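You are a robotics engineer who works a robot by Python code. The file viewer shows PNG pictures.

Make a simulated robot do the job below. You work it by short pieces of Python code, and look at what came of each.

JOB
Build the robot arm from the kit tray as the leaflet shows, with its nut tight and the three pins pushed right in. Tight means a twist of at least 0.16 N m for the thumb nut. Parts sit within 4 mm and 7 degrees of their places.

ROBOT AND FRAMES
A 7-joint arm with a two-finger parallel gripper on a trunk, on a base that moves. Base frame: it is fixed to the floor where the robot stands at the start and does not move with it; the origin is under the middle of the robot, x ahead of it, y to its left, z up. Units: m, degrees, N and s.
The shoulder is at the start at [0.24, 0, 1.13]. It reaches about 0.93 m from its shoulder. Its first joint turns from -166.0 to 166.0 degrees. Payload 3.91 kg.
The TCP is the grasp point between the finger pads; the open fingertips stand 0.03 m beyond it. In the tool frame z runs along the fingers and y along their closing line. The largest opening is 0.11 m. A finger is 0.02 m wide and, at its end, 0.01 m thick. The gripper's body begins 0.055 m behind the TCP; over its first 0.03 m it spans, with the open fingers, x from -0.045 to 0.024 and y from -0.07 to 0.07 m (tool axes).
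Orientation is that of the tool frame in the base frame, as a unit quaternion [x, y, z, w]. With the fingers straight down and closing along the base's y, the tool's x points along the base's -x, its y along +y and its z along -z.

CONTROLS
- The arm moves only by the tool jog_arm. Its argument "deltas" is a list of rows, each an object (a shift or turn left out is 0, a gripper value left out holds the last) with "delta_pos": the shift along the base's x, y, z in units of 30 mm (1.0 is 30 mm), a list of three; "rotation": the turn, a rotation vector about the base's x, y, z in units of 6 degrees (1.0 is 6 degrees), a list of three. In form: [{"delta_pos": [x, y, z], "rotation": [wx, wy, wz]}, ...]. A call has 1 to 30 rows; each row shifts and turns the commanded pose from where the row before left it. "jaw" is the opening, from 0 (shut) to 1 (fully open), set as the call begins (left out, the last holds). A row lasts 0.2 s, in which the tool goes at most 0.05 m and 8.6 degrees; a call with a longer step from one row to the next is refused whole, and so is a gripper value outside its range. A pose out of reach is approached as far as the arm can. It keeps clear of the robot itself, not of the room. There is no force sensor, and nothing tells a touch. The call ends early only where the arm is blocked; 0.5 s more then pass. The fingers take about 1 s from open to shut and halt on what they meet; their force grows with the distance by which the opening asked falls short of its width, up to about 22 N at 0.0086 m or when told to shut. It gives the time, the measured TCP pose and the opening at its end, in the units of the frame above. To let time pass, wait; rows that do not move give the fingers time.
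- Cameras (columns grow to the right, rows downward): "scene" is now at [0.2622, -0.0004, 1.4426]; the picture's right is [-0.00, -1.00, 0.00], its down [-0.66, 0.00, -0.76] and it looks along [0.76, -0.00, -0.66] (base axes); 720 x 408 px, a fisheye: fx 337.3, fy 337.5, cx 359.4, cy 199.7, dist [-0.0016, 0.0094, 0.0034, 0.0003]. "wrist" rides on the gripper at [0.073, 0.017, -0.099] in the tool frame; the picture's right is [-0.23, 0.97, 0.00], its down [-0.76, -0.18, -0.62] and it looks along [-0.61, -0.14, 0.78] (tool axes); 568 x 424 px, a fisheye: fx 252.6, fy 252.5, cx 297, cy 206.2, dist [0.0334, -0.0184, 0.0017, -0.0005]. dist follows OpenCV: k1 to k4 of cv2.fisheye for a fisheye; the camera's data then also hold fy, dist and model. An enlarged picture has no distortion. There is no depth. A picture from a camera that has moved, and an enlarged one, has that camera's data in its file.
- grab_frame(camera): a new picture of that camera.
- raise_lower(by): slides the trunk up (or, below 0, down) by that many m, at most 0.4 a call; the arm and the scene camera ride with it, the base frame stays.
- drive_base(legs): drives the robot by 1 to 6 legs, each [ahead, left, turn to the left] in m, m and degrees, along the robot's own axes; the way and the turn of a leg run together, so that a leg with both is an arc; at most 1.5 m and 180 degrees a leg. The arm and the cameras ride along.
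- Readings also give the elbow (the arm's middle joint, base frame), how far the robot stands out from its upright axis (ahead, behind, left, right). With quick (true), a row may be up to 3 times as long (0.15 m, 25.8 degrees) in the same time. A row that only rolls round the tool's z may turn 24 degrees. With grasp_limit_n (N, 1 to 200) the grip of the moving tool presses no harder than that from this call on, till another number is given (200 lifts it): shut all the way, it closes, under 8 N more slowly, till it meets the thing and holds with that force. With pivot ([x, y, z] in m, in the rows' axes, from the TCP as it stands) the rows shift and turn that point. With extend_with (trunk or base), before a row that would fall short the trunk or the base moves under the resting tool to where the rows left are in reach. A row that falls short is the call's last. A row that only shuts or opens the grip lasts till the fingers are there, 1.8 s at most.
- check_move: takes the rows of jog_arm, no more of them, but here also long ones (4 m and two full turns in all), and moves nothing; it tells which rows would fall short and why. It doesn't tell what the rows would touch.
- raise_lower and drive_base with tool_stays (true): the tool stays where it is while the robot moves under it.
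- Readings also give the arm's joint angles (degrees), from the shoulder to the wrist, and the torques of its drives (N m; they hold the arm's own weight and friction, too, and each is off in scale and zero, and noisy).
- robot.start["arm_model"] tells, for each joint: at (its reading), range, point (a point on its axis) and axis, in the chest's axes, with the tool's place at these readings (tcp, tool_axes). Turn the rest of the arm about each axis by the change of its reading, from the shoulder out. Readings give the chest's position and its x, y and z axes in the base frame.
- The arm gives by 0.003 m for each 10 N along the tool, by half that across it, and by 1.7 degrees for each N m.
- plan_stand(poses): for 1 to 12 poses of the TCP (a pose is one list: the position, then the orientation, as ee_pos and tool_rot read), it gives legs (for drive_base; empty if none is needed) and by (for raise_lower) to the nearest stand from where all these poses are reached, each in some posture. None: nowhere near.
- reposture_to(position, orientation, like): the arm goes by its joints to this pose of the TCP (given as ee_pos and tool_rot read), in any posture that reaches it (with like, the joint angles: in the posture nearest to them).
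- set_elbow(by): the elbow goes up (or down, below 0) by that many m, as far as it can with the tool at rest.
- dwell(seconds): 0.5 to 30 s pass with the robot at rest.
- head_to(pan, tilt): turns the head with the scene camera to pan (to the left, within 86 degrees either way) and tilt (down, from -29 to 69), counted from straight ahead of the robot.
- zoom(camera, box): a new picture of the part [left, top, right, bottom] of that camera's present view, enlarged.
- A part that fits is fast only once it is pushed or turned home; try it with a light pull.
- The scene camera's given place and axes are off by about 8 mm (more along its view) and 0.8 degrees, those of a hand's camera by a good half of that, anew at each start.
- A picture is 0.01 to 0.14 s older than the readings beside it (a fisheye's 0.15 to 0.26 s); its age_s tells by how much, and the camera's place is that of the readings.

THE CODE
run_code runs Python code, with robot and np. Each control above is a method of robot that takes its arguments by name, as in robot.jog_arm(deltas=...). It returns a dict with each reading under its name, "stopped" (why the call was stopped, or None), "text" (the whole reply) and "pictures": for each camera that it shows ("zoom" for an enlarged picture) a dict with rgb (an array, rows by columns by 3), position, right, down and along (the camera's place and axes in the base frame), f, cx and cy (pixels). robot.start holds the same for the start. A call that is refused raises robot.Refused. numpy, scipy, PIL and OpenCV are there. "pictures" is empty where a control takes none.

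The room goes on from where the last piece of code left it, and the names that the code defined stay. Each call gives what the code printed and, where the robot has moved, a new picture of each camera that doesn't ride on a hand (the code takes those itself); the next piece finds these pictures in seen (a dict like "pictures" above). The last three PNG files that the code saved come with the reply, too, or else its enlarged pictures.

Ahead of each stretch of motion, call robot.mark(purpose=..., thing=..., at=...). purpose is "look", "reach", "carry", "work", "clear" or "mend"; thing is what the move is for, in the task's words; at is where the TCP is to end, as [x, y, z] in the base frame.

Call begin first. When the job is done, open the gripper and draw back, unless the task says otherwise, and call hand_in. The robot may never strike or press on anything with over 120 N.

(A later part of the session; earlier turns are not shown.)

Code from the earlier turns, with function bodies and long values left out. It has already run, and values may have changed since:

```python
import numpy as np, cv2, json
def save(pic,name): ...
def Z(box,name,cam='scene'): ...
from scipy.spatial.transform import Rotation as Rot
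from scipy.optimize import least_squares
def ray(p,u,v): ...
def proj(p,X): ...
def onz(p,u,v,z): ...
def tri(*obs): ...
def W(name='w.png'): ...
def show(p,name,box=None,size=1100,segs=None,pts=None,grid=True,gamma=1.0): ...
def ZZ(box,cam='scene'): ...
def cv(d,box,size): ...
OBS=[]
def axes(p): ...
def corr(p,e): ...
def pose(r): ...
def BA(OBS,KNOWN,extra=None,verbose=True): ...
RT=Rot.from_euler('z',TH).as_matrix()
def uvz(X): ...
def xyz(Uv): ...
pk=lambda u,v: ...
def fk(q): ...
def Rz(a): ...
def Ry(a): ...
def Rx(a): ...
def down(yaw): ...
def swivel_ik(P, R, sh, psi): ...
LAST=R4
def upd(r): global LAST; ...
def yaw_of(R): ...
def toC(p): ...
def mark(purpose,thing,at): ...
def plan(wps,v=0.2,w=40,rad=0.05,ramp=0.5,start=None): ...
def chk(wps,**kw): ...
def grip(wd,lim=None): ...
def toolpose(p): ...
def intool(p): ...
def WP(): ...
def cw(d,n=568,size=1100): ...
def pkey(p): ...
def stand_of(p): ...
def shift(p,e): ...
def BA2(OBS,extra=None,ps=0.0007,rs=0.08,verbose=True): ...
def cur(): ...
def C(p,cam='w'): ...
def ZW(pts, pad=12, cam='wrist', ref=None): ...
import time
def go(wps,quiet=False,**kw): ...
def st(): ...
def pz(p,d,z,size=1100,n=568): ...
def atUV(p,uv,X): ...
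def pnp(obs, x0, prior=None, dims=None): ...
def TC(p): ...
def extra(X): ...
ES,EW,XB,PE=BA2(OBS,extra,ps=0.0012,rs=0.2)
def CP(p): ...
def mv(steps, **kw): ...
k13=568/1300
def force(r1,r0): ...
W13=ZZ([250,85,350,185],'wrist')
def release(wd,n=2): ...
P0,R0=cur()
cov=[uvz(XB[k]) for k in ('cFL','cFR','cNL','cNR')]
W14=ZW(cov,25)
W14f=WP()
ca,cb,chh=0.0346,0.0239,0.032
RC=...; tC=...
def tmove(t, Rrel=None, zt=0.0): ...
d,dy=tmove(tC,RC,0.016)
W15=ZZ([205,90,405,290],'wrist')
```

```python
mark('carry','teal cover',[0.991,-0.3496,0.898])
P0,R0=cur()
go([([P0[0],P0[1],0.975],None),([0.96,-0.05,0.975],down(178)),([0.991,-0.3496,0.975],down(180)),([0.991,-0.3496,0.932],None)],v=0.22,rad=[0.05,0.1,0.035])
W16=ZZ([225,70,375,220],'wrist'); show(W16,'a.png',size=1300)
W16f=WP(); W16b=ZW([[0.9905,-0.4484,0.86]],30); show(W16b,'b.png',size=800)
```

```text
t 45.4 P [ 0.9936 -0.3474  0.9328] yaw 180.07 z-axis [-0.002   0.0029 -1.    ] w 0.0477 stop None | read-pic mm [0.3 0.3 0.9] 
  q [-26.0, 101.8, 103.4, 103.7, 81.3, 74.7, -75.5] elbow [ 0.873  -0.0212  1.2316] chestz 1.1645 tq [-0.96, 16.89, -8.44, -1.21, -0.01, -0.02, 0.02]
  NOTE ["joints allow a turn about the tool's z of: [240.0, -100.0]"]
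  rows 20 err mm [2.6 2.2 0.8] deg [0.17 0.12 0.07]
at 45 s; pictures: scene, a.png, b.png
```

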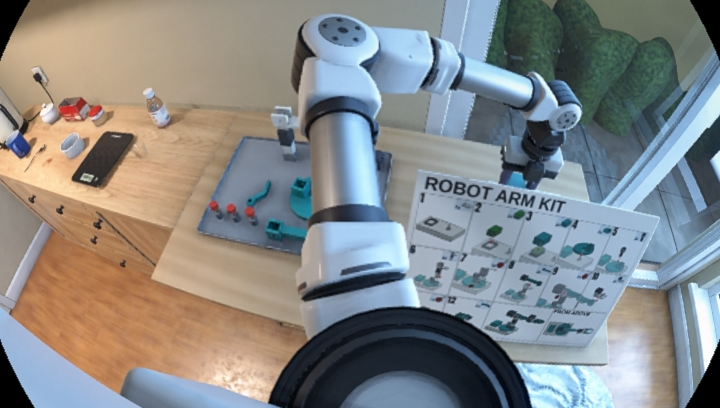

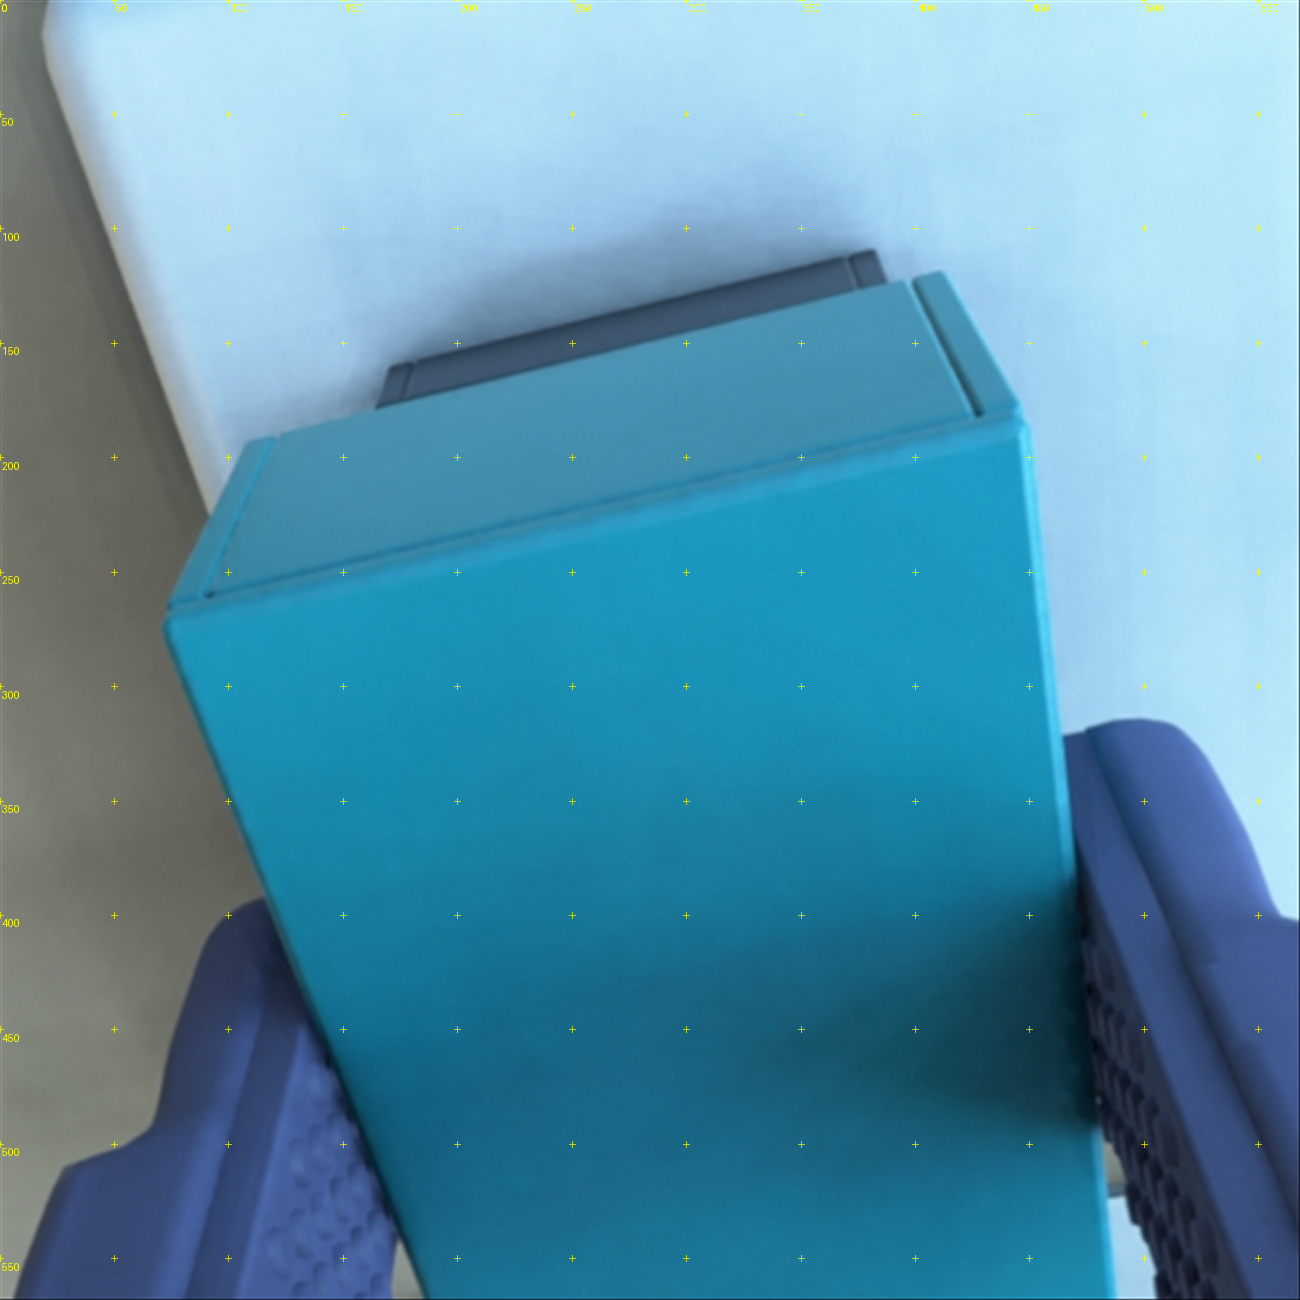

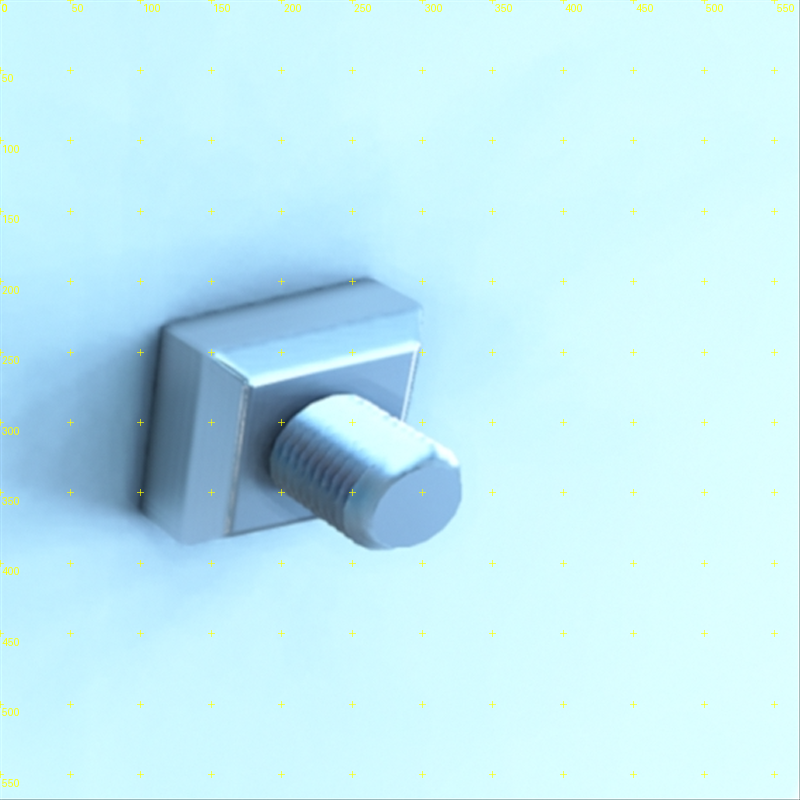

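```python
def camfrom(p,P,R):
    q=TC(p); q['position']=P+R@q['position']
    for k in ('right','down','along'): q[k]=R@q[k]
    return q
def locate(obs,ps=0.0015,rs=0.15,sig=0.6):
    P0,R0=toolpose(obs[0][0]); P0=uvz(P0); R0=RT.T@R0
    def f(x):
        R=Rot.from_rotvec(np.radians(x[3:])).as_matrix()@R0
        return np.concatenate([(proj(camfrom(p,P0+x[:3],R),np.array(X))-np.array(uv)).ravel()/sig for p,X,uv in obs]+[x[:3]/ps,x[3:]/rs])
    s=least_squares(f,np.zeros(6),x_scale='jac'); x=s.x; R=Rot.from_rotvec(np.radians(x[3:])).as_matrix()@R0
    sd=np.sqrt(np.diag(np.linalg.inv(s.jac.T@s.jac)))
    print('  located',P0+x[:3],'yaw %.2f'%yaw_of(R),'z-axis',R[:,2],'corr',(x[:3]*1e3).round(1),x[3:].round(2),'res',(s.fun[:-6]*sig).round(1),'sd',(sd[:3]*1e3).round(2)); return P0+x[:3],R
XC={k:uvz(v) for k,v in XB.items()}
XC['fbFL']=np.array([XC['frFL'][0],XC['frFL'][1],XC['fbFR'][2]])
k8=568/800
P,R=locate([(W16,[XC['fbFL'],XC['fbFR']],np.array([(391,365),(876,249)])*k13),(W16b,[XC[k] for k in('stud','qFL','qFR','qNL')],np.array([(417,507),(248,386),(419,347),(230,535)])*k8)])
tC,RC=pnp([(TC(W16),[(ca,-cb,0),(ca,cb,0),(ca,-cb,chh),(ca,cb,chh)],np.array([(163,622),(1027,425),(247,441),(944,271)])*k13),(TC(W15),[(-ca,cb,0),(-ca,-cb,0)],np.array([(969,906),(495,984)])*k13)],[0,0,0.016,0,0,0])
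cbot=P+R@(tC+RC@[0,0,chh]); print('cover bottom centre',cbot,'yaw',yaw_of(R@RC),(R@RC)[:,2])
fc=np.mean([XC[k] for k in('frNL','frNR','frFR','frFL')],0); print('frame',fc)
for z in (0.048,): pz(TC(W16),dict(a=(247,441),a2=(277,436),b2=(910,279),b=(944,271)),z,1300)
```

```text
located [ 0.9933 -0.3489  0.9327] yaw 180.40 z-axis [ 0.0009  0.0011 -1.    ] corr [-0.3 -1.5 -0.1] [-0.1  -0.17  0.33] res [ 0.4 -0.2 -0.4  0.9  0.6  1.5 -2.3 -0.9  1.   0.9  0.7 -2.1] sd [0.2  0.19 0.21]
  t [0.0014 0.0001 0.0126] drot [ 0.58 -0.1   0.1 ] res [-1.2  0.8  0.9 -1.2  0.2  1.   0.8  0.9 -0.7 -0.8 -0.5 -1. ] sd [0.1  0.08 0.22] [0.24 0.18 0.12]
cover bottom centre [ 0.9947 -0.3486  0.8881] yaw 180.302730348839 [-0.0008  0.0112 -0.9999]
frame [ 0.9908 -0.3496  0.8618]
  a [ 0.0352 -0.0249  0.048 ]
  a2 [ 0.0351 -0.0228  0.048 ]
  b2 [0.0353 0.0217 0.048 ]
  b [0.0353 0.0239 0.048 ]
at 45 s; pictures: none, as the robot has not moved
```

```python
T_=LAST
mv([([-0.0027,-0.0011,-0.008],[0,0,-0.3]),([-0.0027,-0.0011,-0.027],[0,0,-0.3])],v=0.04,rad=0.004)
F=force(LAST,T_); print(F)
if F[2]<6:
    mv([([0,0,-0.0125],None)],v=0.025); print(force(LAST,T_))
W17=ZZ([225,70,375,220],'wrist'); show(W17,'a.png',size=1300)
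W17b=ZW([[0.9905,-0.4484,0.86]],30); show(W17b,'b.png',size=800)
```

```text
t 46.9 P [ 0.99   -0.3494  0.9045] yaw 180.15 z-axis [ 0.0009  0.0065 -1.    ] w 0.0477 stop None | read-pic mm [-1.1 -0.7 -0. ] 
  q [-25.1, 99.8, 106.0, 103.9, 84.2, 72.5, -76.9] elbow [ 0.877  -0.0237  1.215 ] chestz 1.1645 tq [0.14, 16.01, -7.75, -0.17, -0.49, -0.07, -0.11]
  NOTE ["joints allow a turn about the tool's z of: [240.0, -100.0]"]
  rows 6 err mm [-0.9 -0.9 -1.3] deg [ 0.2  -0.17  0.38]
[ 2.35  1.39  1.78 -0.13  0.05 -0.13]
t 48.4 P [ 0.9906 -0.3496  0.8977] yaw 180.11 z-axis [ 0.0028 -0.002  -1.    ] w 0.0477 stop None | read-pic mm [-0.  -0.3 -2.1] 
  q [-25.1, 99.0, 106.8, 103.8, 85.1, 71.6, -76.8] elbow [ 0.8757 -0.0238  1.2098] chestz 1.1647 tq [2.76, 11.31, -5.32, 0.48, -0.84, -0.9, -0.04]
  NOTE ["joints allow a turn about the tool's z of: [240.0, -100.0]"]
  rows 6 err mm [ 0.6 -0.1  5.6] deg [-0.49 -0.11 -0.04]
[ 1.36  7.2  12.87 -0.41 -0.32 -0.06]
at 48 s; pictures: scene, a.png, b.png
```

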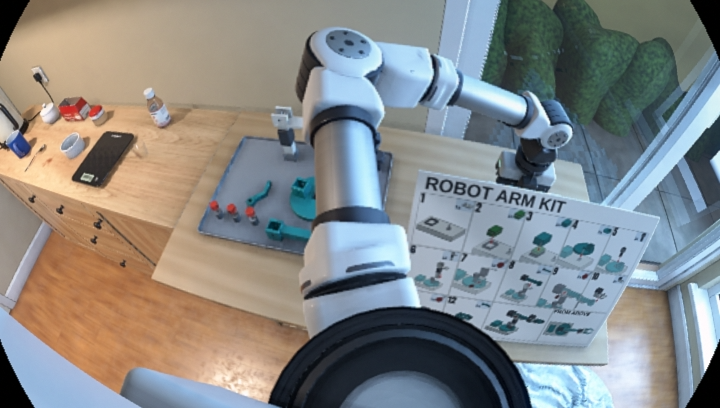

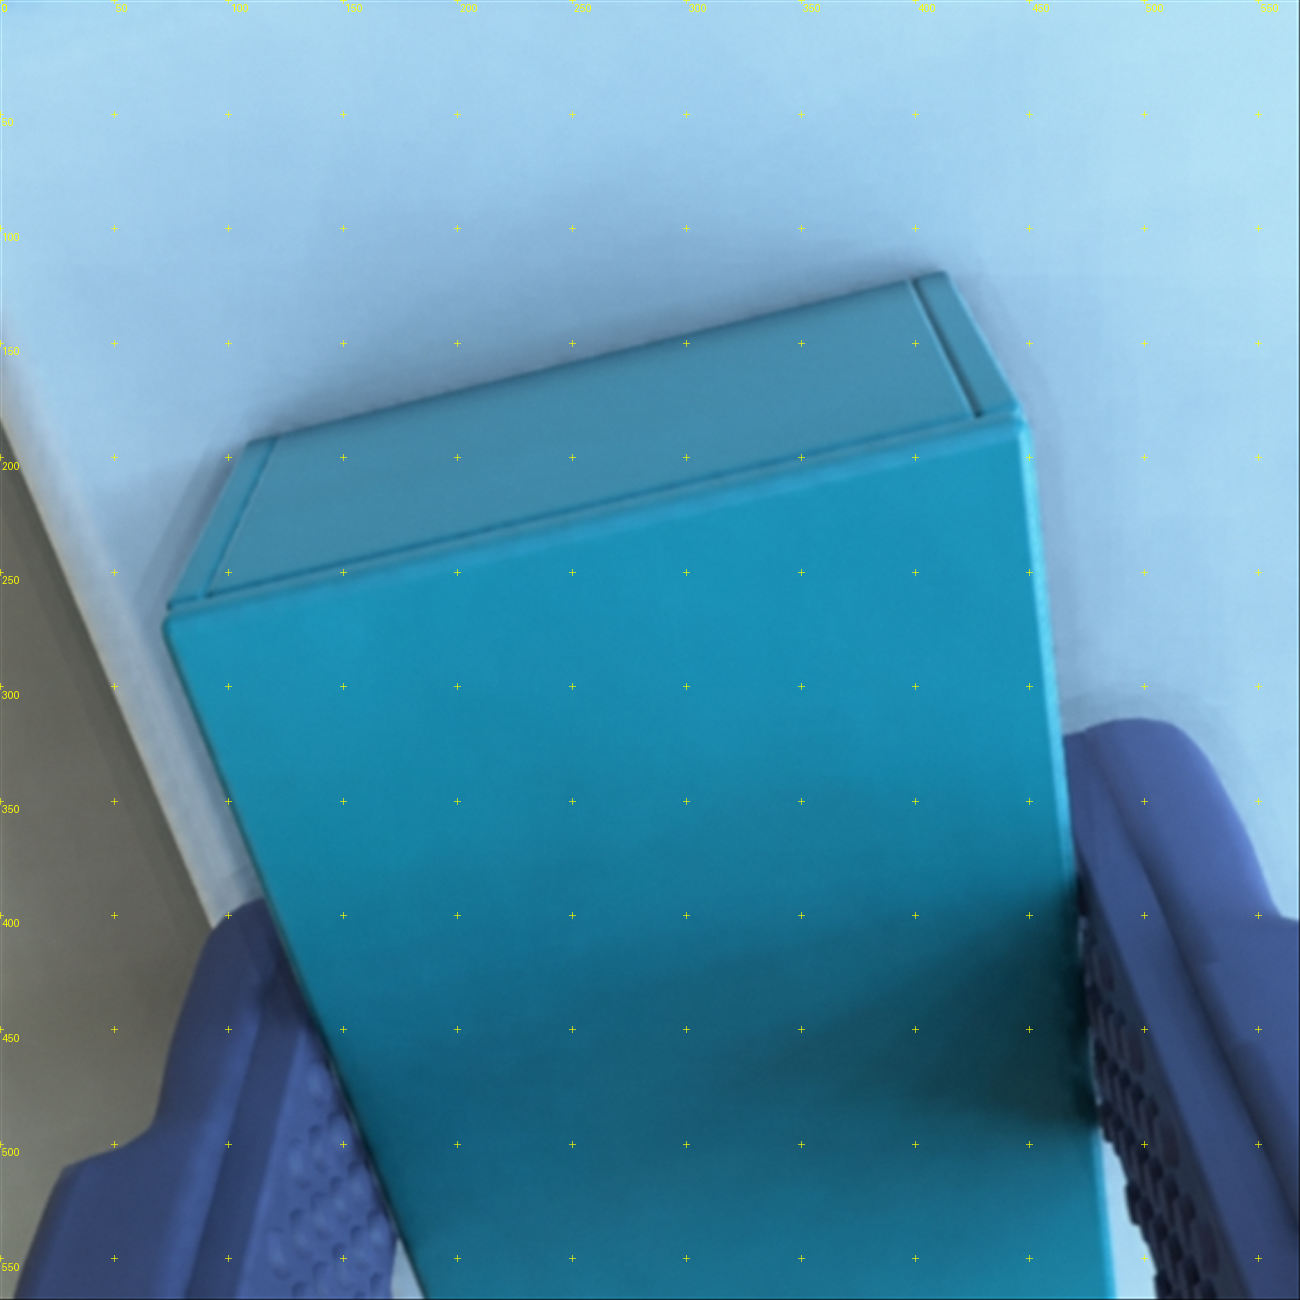

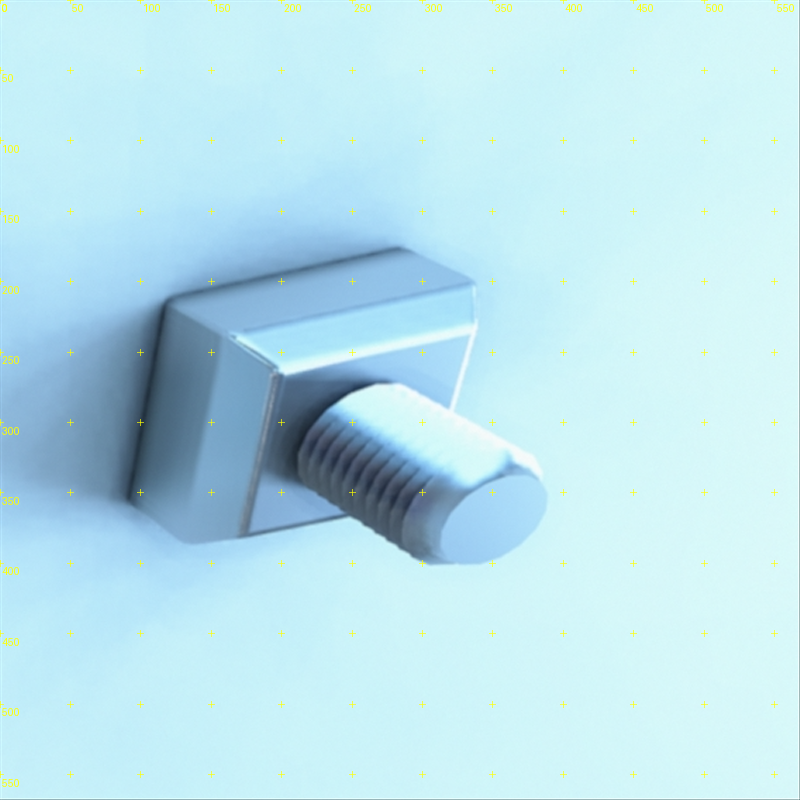

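```python
mark('clear','teal cover',[0.991,-0.3496,0.96])
mv([([0,0,0.0045],None)],v=0.04,quiet=True)
release(0.062)
sc=np.mean([XC[k] for k in('sFL','sFR','sNR','sNL')],0); print(sc)
mark('reach','turntable',[sc[0],sc[1],0.876])
P0,R0=cur()
go([([P0[0],P0[1],0.97],None),([0.96,-0.12,0.97],down(128)),([sc[0],sc[1],0.965],down(81.2)),([sc[0],sc[1],0.915],None)],v=0.22,rad=[0.035,0.1,0.04])
pts=[XC[k] for k in ('sFL','sFR','sNR','sNL','hFL','hFR','hNR','hNL')]
W18=ZW(pts,20); show(C(W18),'a.png',pts=pts,size=1300); W18f=WP(); show(W18f,'b.png')
chk([([0.95,0.1,0.96],None),([0.97,-0.2,0.96],down(180)),([0.99,-0.4815,0.96],down(270)),([0.99,-0.4815,0.90],None)],w=60,v=0.3)
```

```text
[0.9471 0.1011 0.8623]
t 53.9 P [0.9468 0.1011 0.9147] yaw 81.31 z-axis [ 0.0026 -0.0007 -1.    ] w 0.0619 stop None | read-pic mm [1.1 1.1 0.2] 
  q [-84.4, 96.1, 100.6, 108.3, 87.5, 77.9, 75.4] elbow [0.6051 0.2087 1.1951] chestz 1.1625 tq [-0.77, 16.21, -8.55, -0.9, -0.08, -0.03, 0.01]
  NOTE ["joints allow a turn about the tool's z of: [90.0, -250.0]"]
  rows 17 err mm [-0.3  0.  -0.3] deg [-0.04 -0.15  0.11]
20 rows: every row is in reach
at 54 s; pictures: scene, a.png, b.png
```

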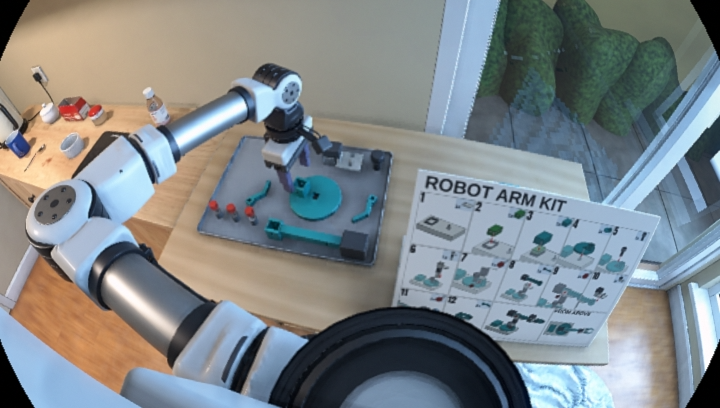

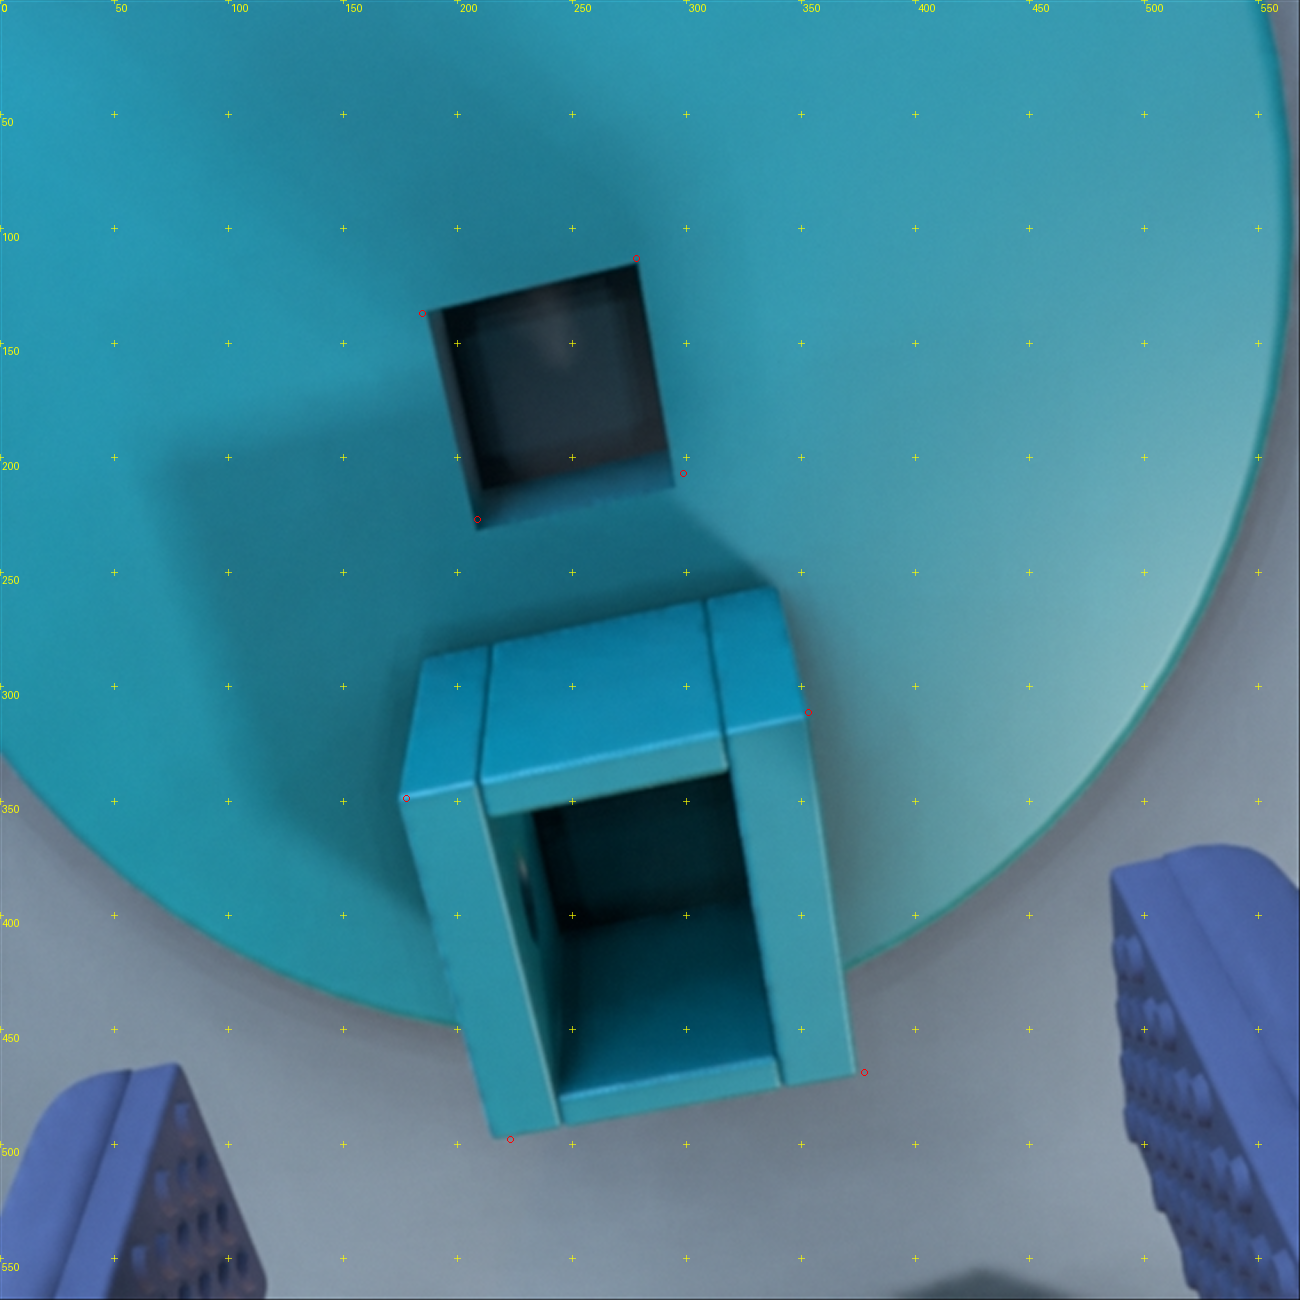

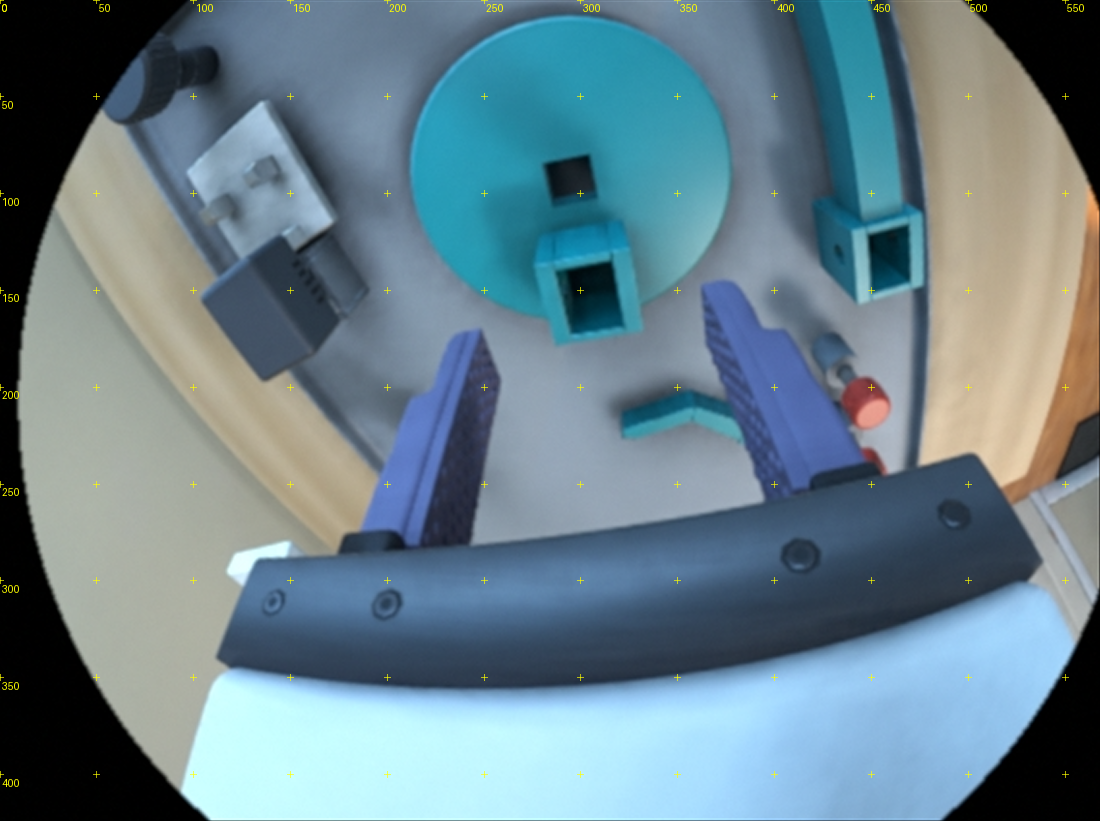

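```python
OBS.append(('w',W18,cw(dict(hFR=(426,312),hNR=(638,263),hNL=(675,487),hFL=(476,531),sFR=(399,798),sNR=(806,718),sNL=(856,1073),sFL=(493,1139)),size=1300),0.8))
W18b=ZZ([90,45,200,205],'wrist'); show(W18b,'a.png',size=1300)
W18c=ZZ([405,90,490,235],'wrist'); show(W18c,'b.png',size=1300)
W18d=ZZ([50,10,120,75],'wrist'); show(W18d,'c.png',size=800)
zs=0.9147-0.8623
So=pz(TC(W18),dict(a=(399,798),b=(806,718),c=(856,1073),d=(493,1139)),zs,1300)
Si=pz(TC(W18),dict(a=(490,817),b=(729,770),c=(775,1056),d=(559,1098)),zs,1300)
Ho=pz(TC(W18),dict(a=(426,312),b=(638,263),c=(675,487),d=(476,531),sb1=(422,660),sb2=(775,587)),zs+0.0305,1300)
print(np.mean(list(So.values()),0),np.mean(list(Si.values()),0),np.mean([Ho[k] for k in 'abcd'],0))
```

```text
a [ 0.0155 -0.0157  0.0524]
  b [0.0147 0.0146 0.0524]
  c [-0.0152  0.014   0.0524]
  d [-0.0148 -0.0163  0.0524]
  a [ 0.0125 -0.0095  0.0524]
  b [0.0121 0.0085 0.0524]
  c [-0.0122  0.0079  0.0524]
  d [-0.0121 -0.01    0.0524]
  a [ 0.0412 -0.0084  0.0829]
  b [0.0408 0.0083 0.0829]
  c [0.0242 0.0079 0.0829]
  d [ 0.0245 -0.0088  0.0829]
  sb1 [ 0.0152 -0.016   0.0829]
  sb2 [0.0145 0.0146 0.0829]
[ 0.     -0.0008  0.0524] [ 0.0001 -0.0008  0.0524] [ 0.0327 -0.0002  0.0829]
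at 54 s; pictures: a.png, b.png, c.png
```

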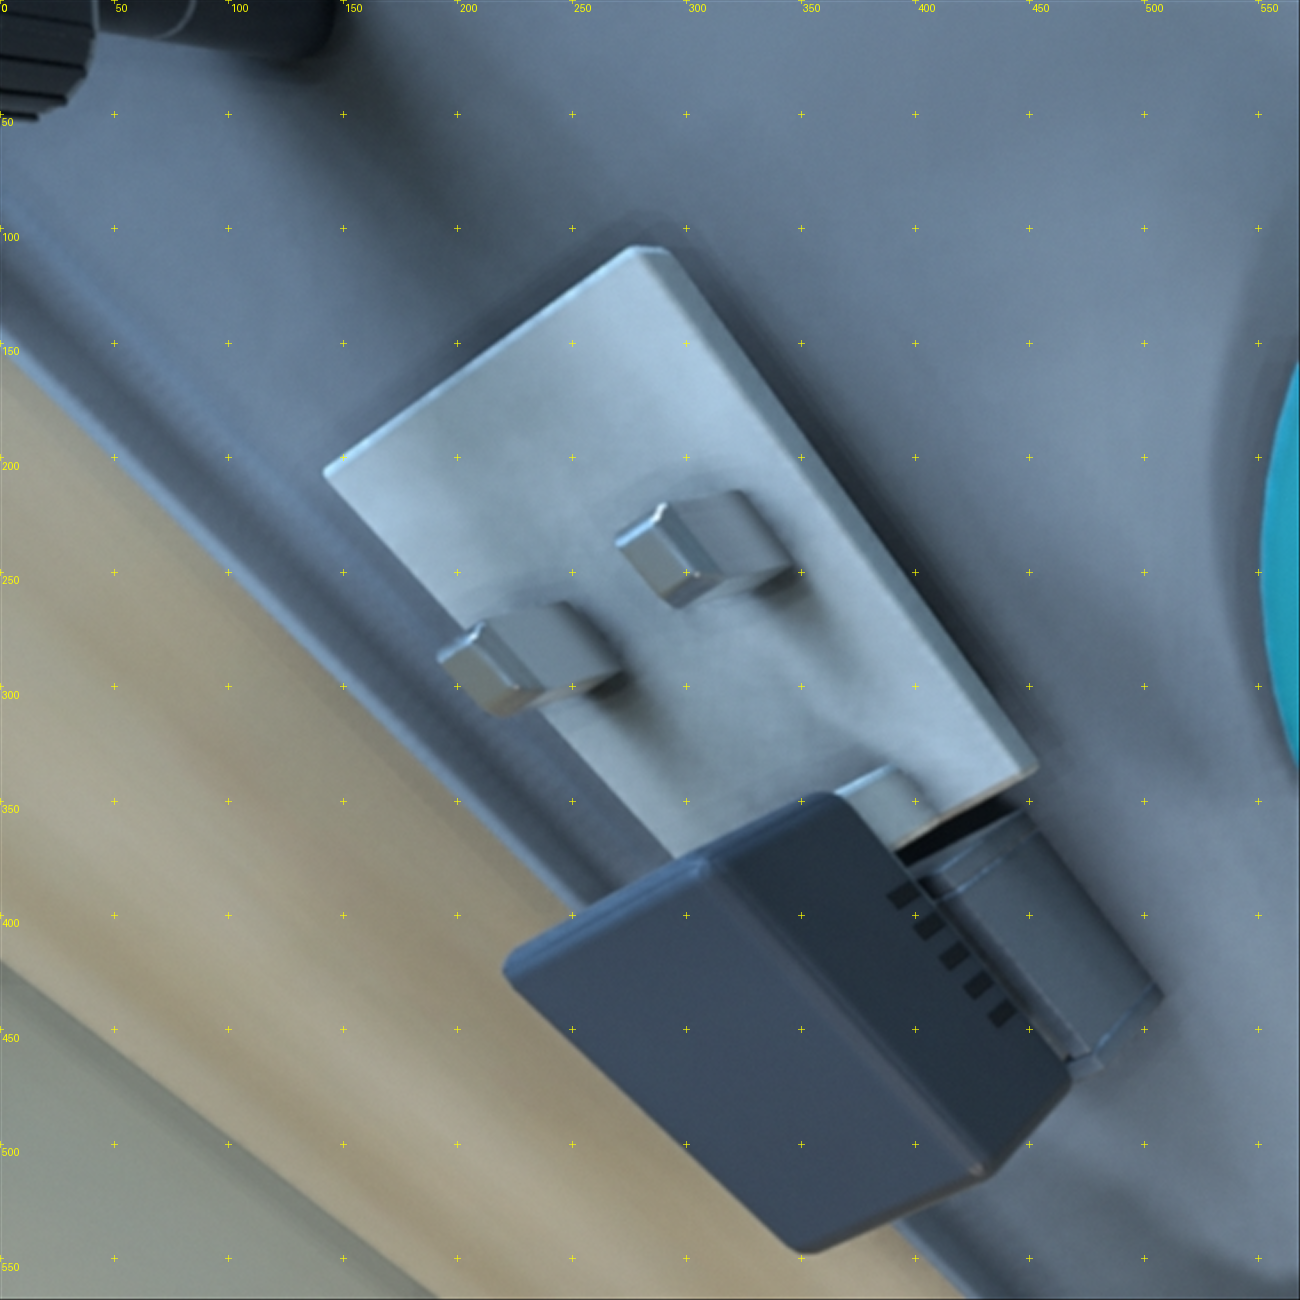

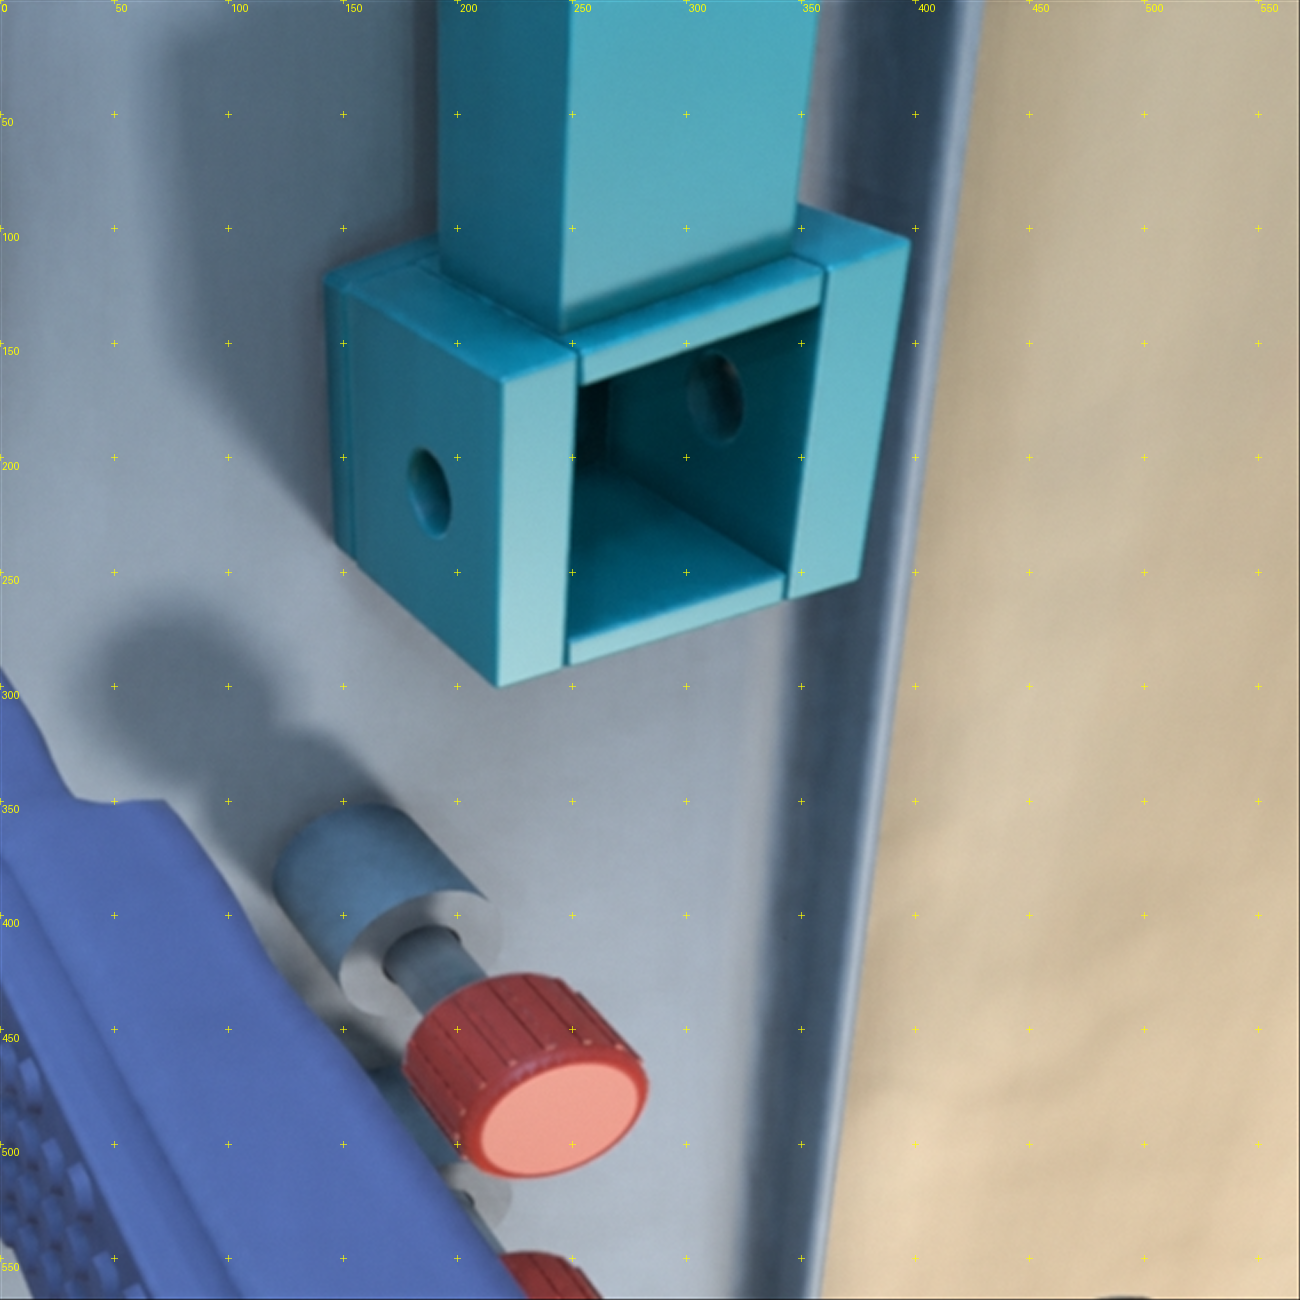

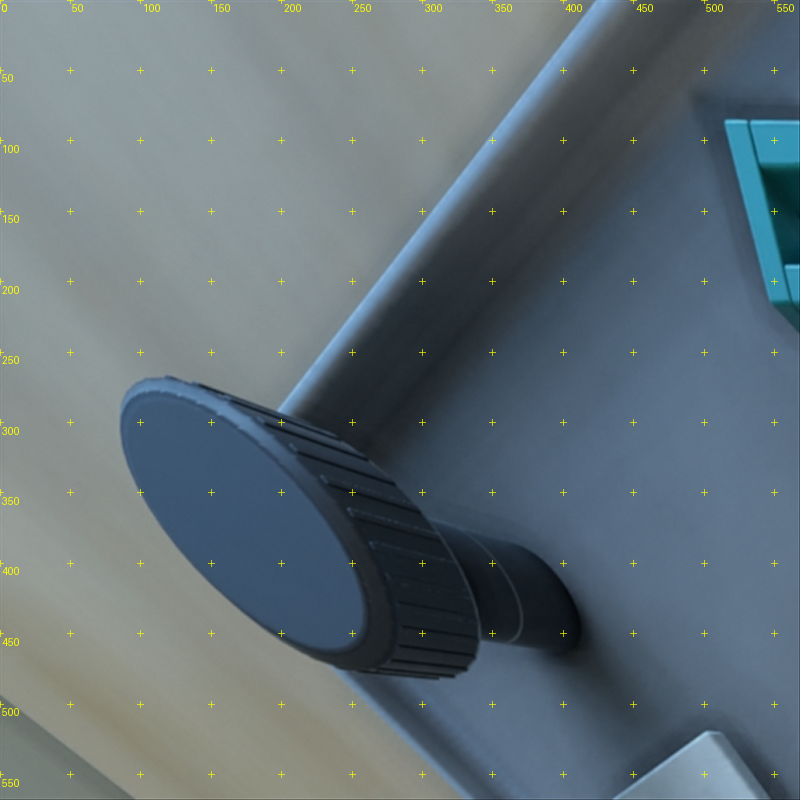

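```python
OBS.append(('w',W18c,cw(dict(aFR=(502,381),aNR=(909,239),aNL=(858,579),aFL=(497,687),p3=(560,1120)),size=1300),1.0))
OBS.append(('w',W18b,cw(dict(wFR=(323,472),wNR=(633,248)),size=1300),1.5))
OBS.append(('w',W18d,cw(dict(nut=(243,521)),size=800),3.0))
d,dy=tmove([0,-0.0008,0.0524],Rz(1.1),0.012); print(d,dy)
mv([([d[0],d[1],-0.018],[0,0,dy]),(d,[0,0,dy])],v=0.1,quiet=True,jaw=0.046)
grip(0.0); time.sleep(0.4)
W19=ZZ([235,70,365,200],'wrist'); show(W19,'a.png',size=1300)
mark('carry','turntable',[0.9905,-0.481,0.902])
P0,R0=cur()
go([([P0[0],P0[1],0.965],None),([0.975,-0.2,0.965],down(180)),([0.9905,-0.481,0.965],down(270)),([0.9905,-0.481,0.94],None)],v=0.22,rad=[0.04,0.1,0.02])
W20=ZZ([235,70,365,200],'wrist'); show(W20,'b.png',size=1300); W20f=WP(); show(W20f,'c.png')
```

```text
[ 0.0009 -0.0001 -0.0404] -1.1000000000000003
t 56.3 P [0.948  0.1021 0.8765] yaw 80.18 z-axis [ 0.0027 -0.0012 -1.    ] w 0.0307 stop None | read-pic mm [-0.1  0.8  1.8] 
  q [-83.5, 93.2, 104.5, 107.0, 91.1, 75.0, 76.3] elbow [0.6124 0.2102 1.1737] chestz 1.1625 tq [-0.92, 15.89, -8.42, -0.23, -0.1, -0.04, 0.02]
  NOTE ["joints allow a turn about the tool's z of: [90.0, -250.0]"]
t 62.3 P [ 0.9899 -0.4823  0.9383] yaw 269.69 z-axis [-0.0002 -0.0029 -1.    ] w 0.0307 stop None | read-pic mm [-0.6  1.2 -0.9] 
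  q [-5.1, 103.8, 108.0, 88.7, 75.1, 72.8, -169.0] elbow [ 0.8922 -0.1461  1.2405] chestz 1.1638 tq [-0.43, 19.03, -8.49, -2.88, 0.01, 0.03, 0.01]
  NOTE ["joints allow a turn about the tool's z of: [340.0, 0.0]"]
  rows 28 err mm [-0.6 -1.3 -1.7] deg [-0.17  0.01 -0.31]
at 62 s; pictures: scene, a.png, b.png, c.png
```

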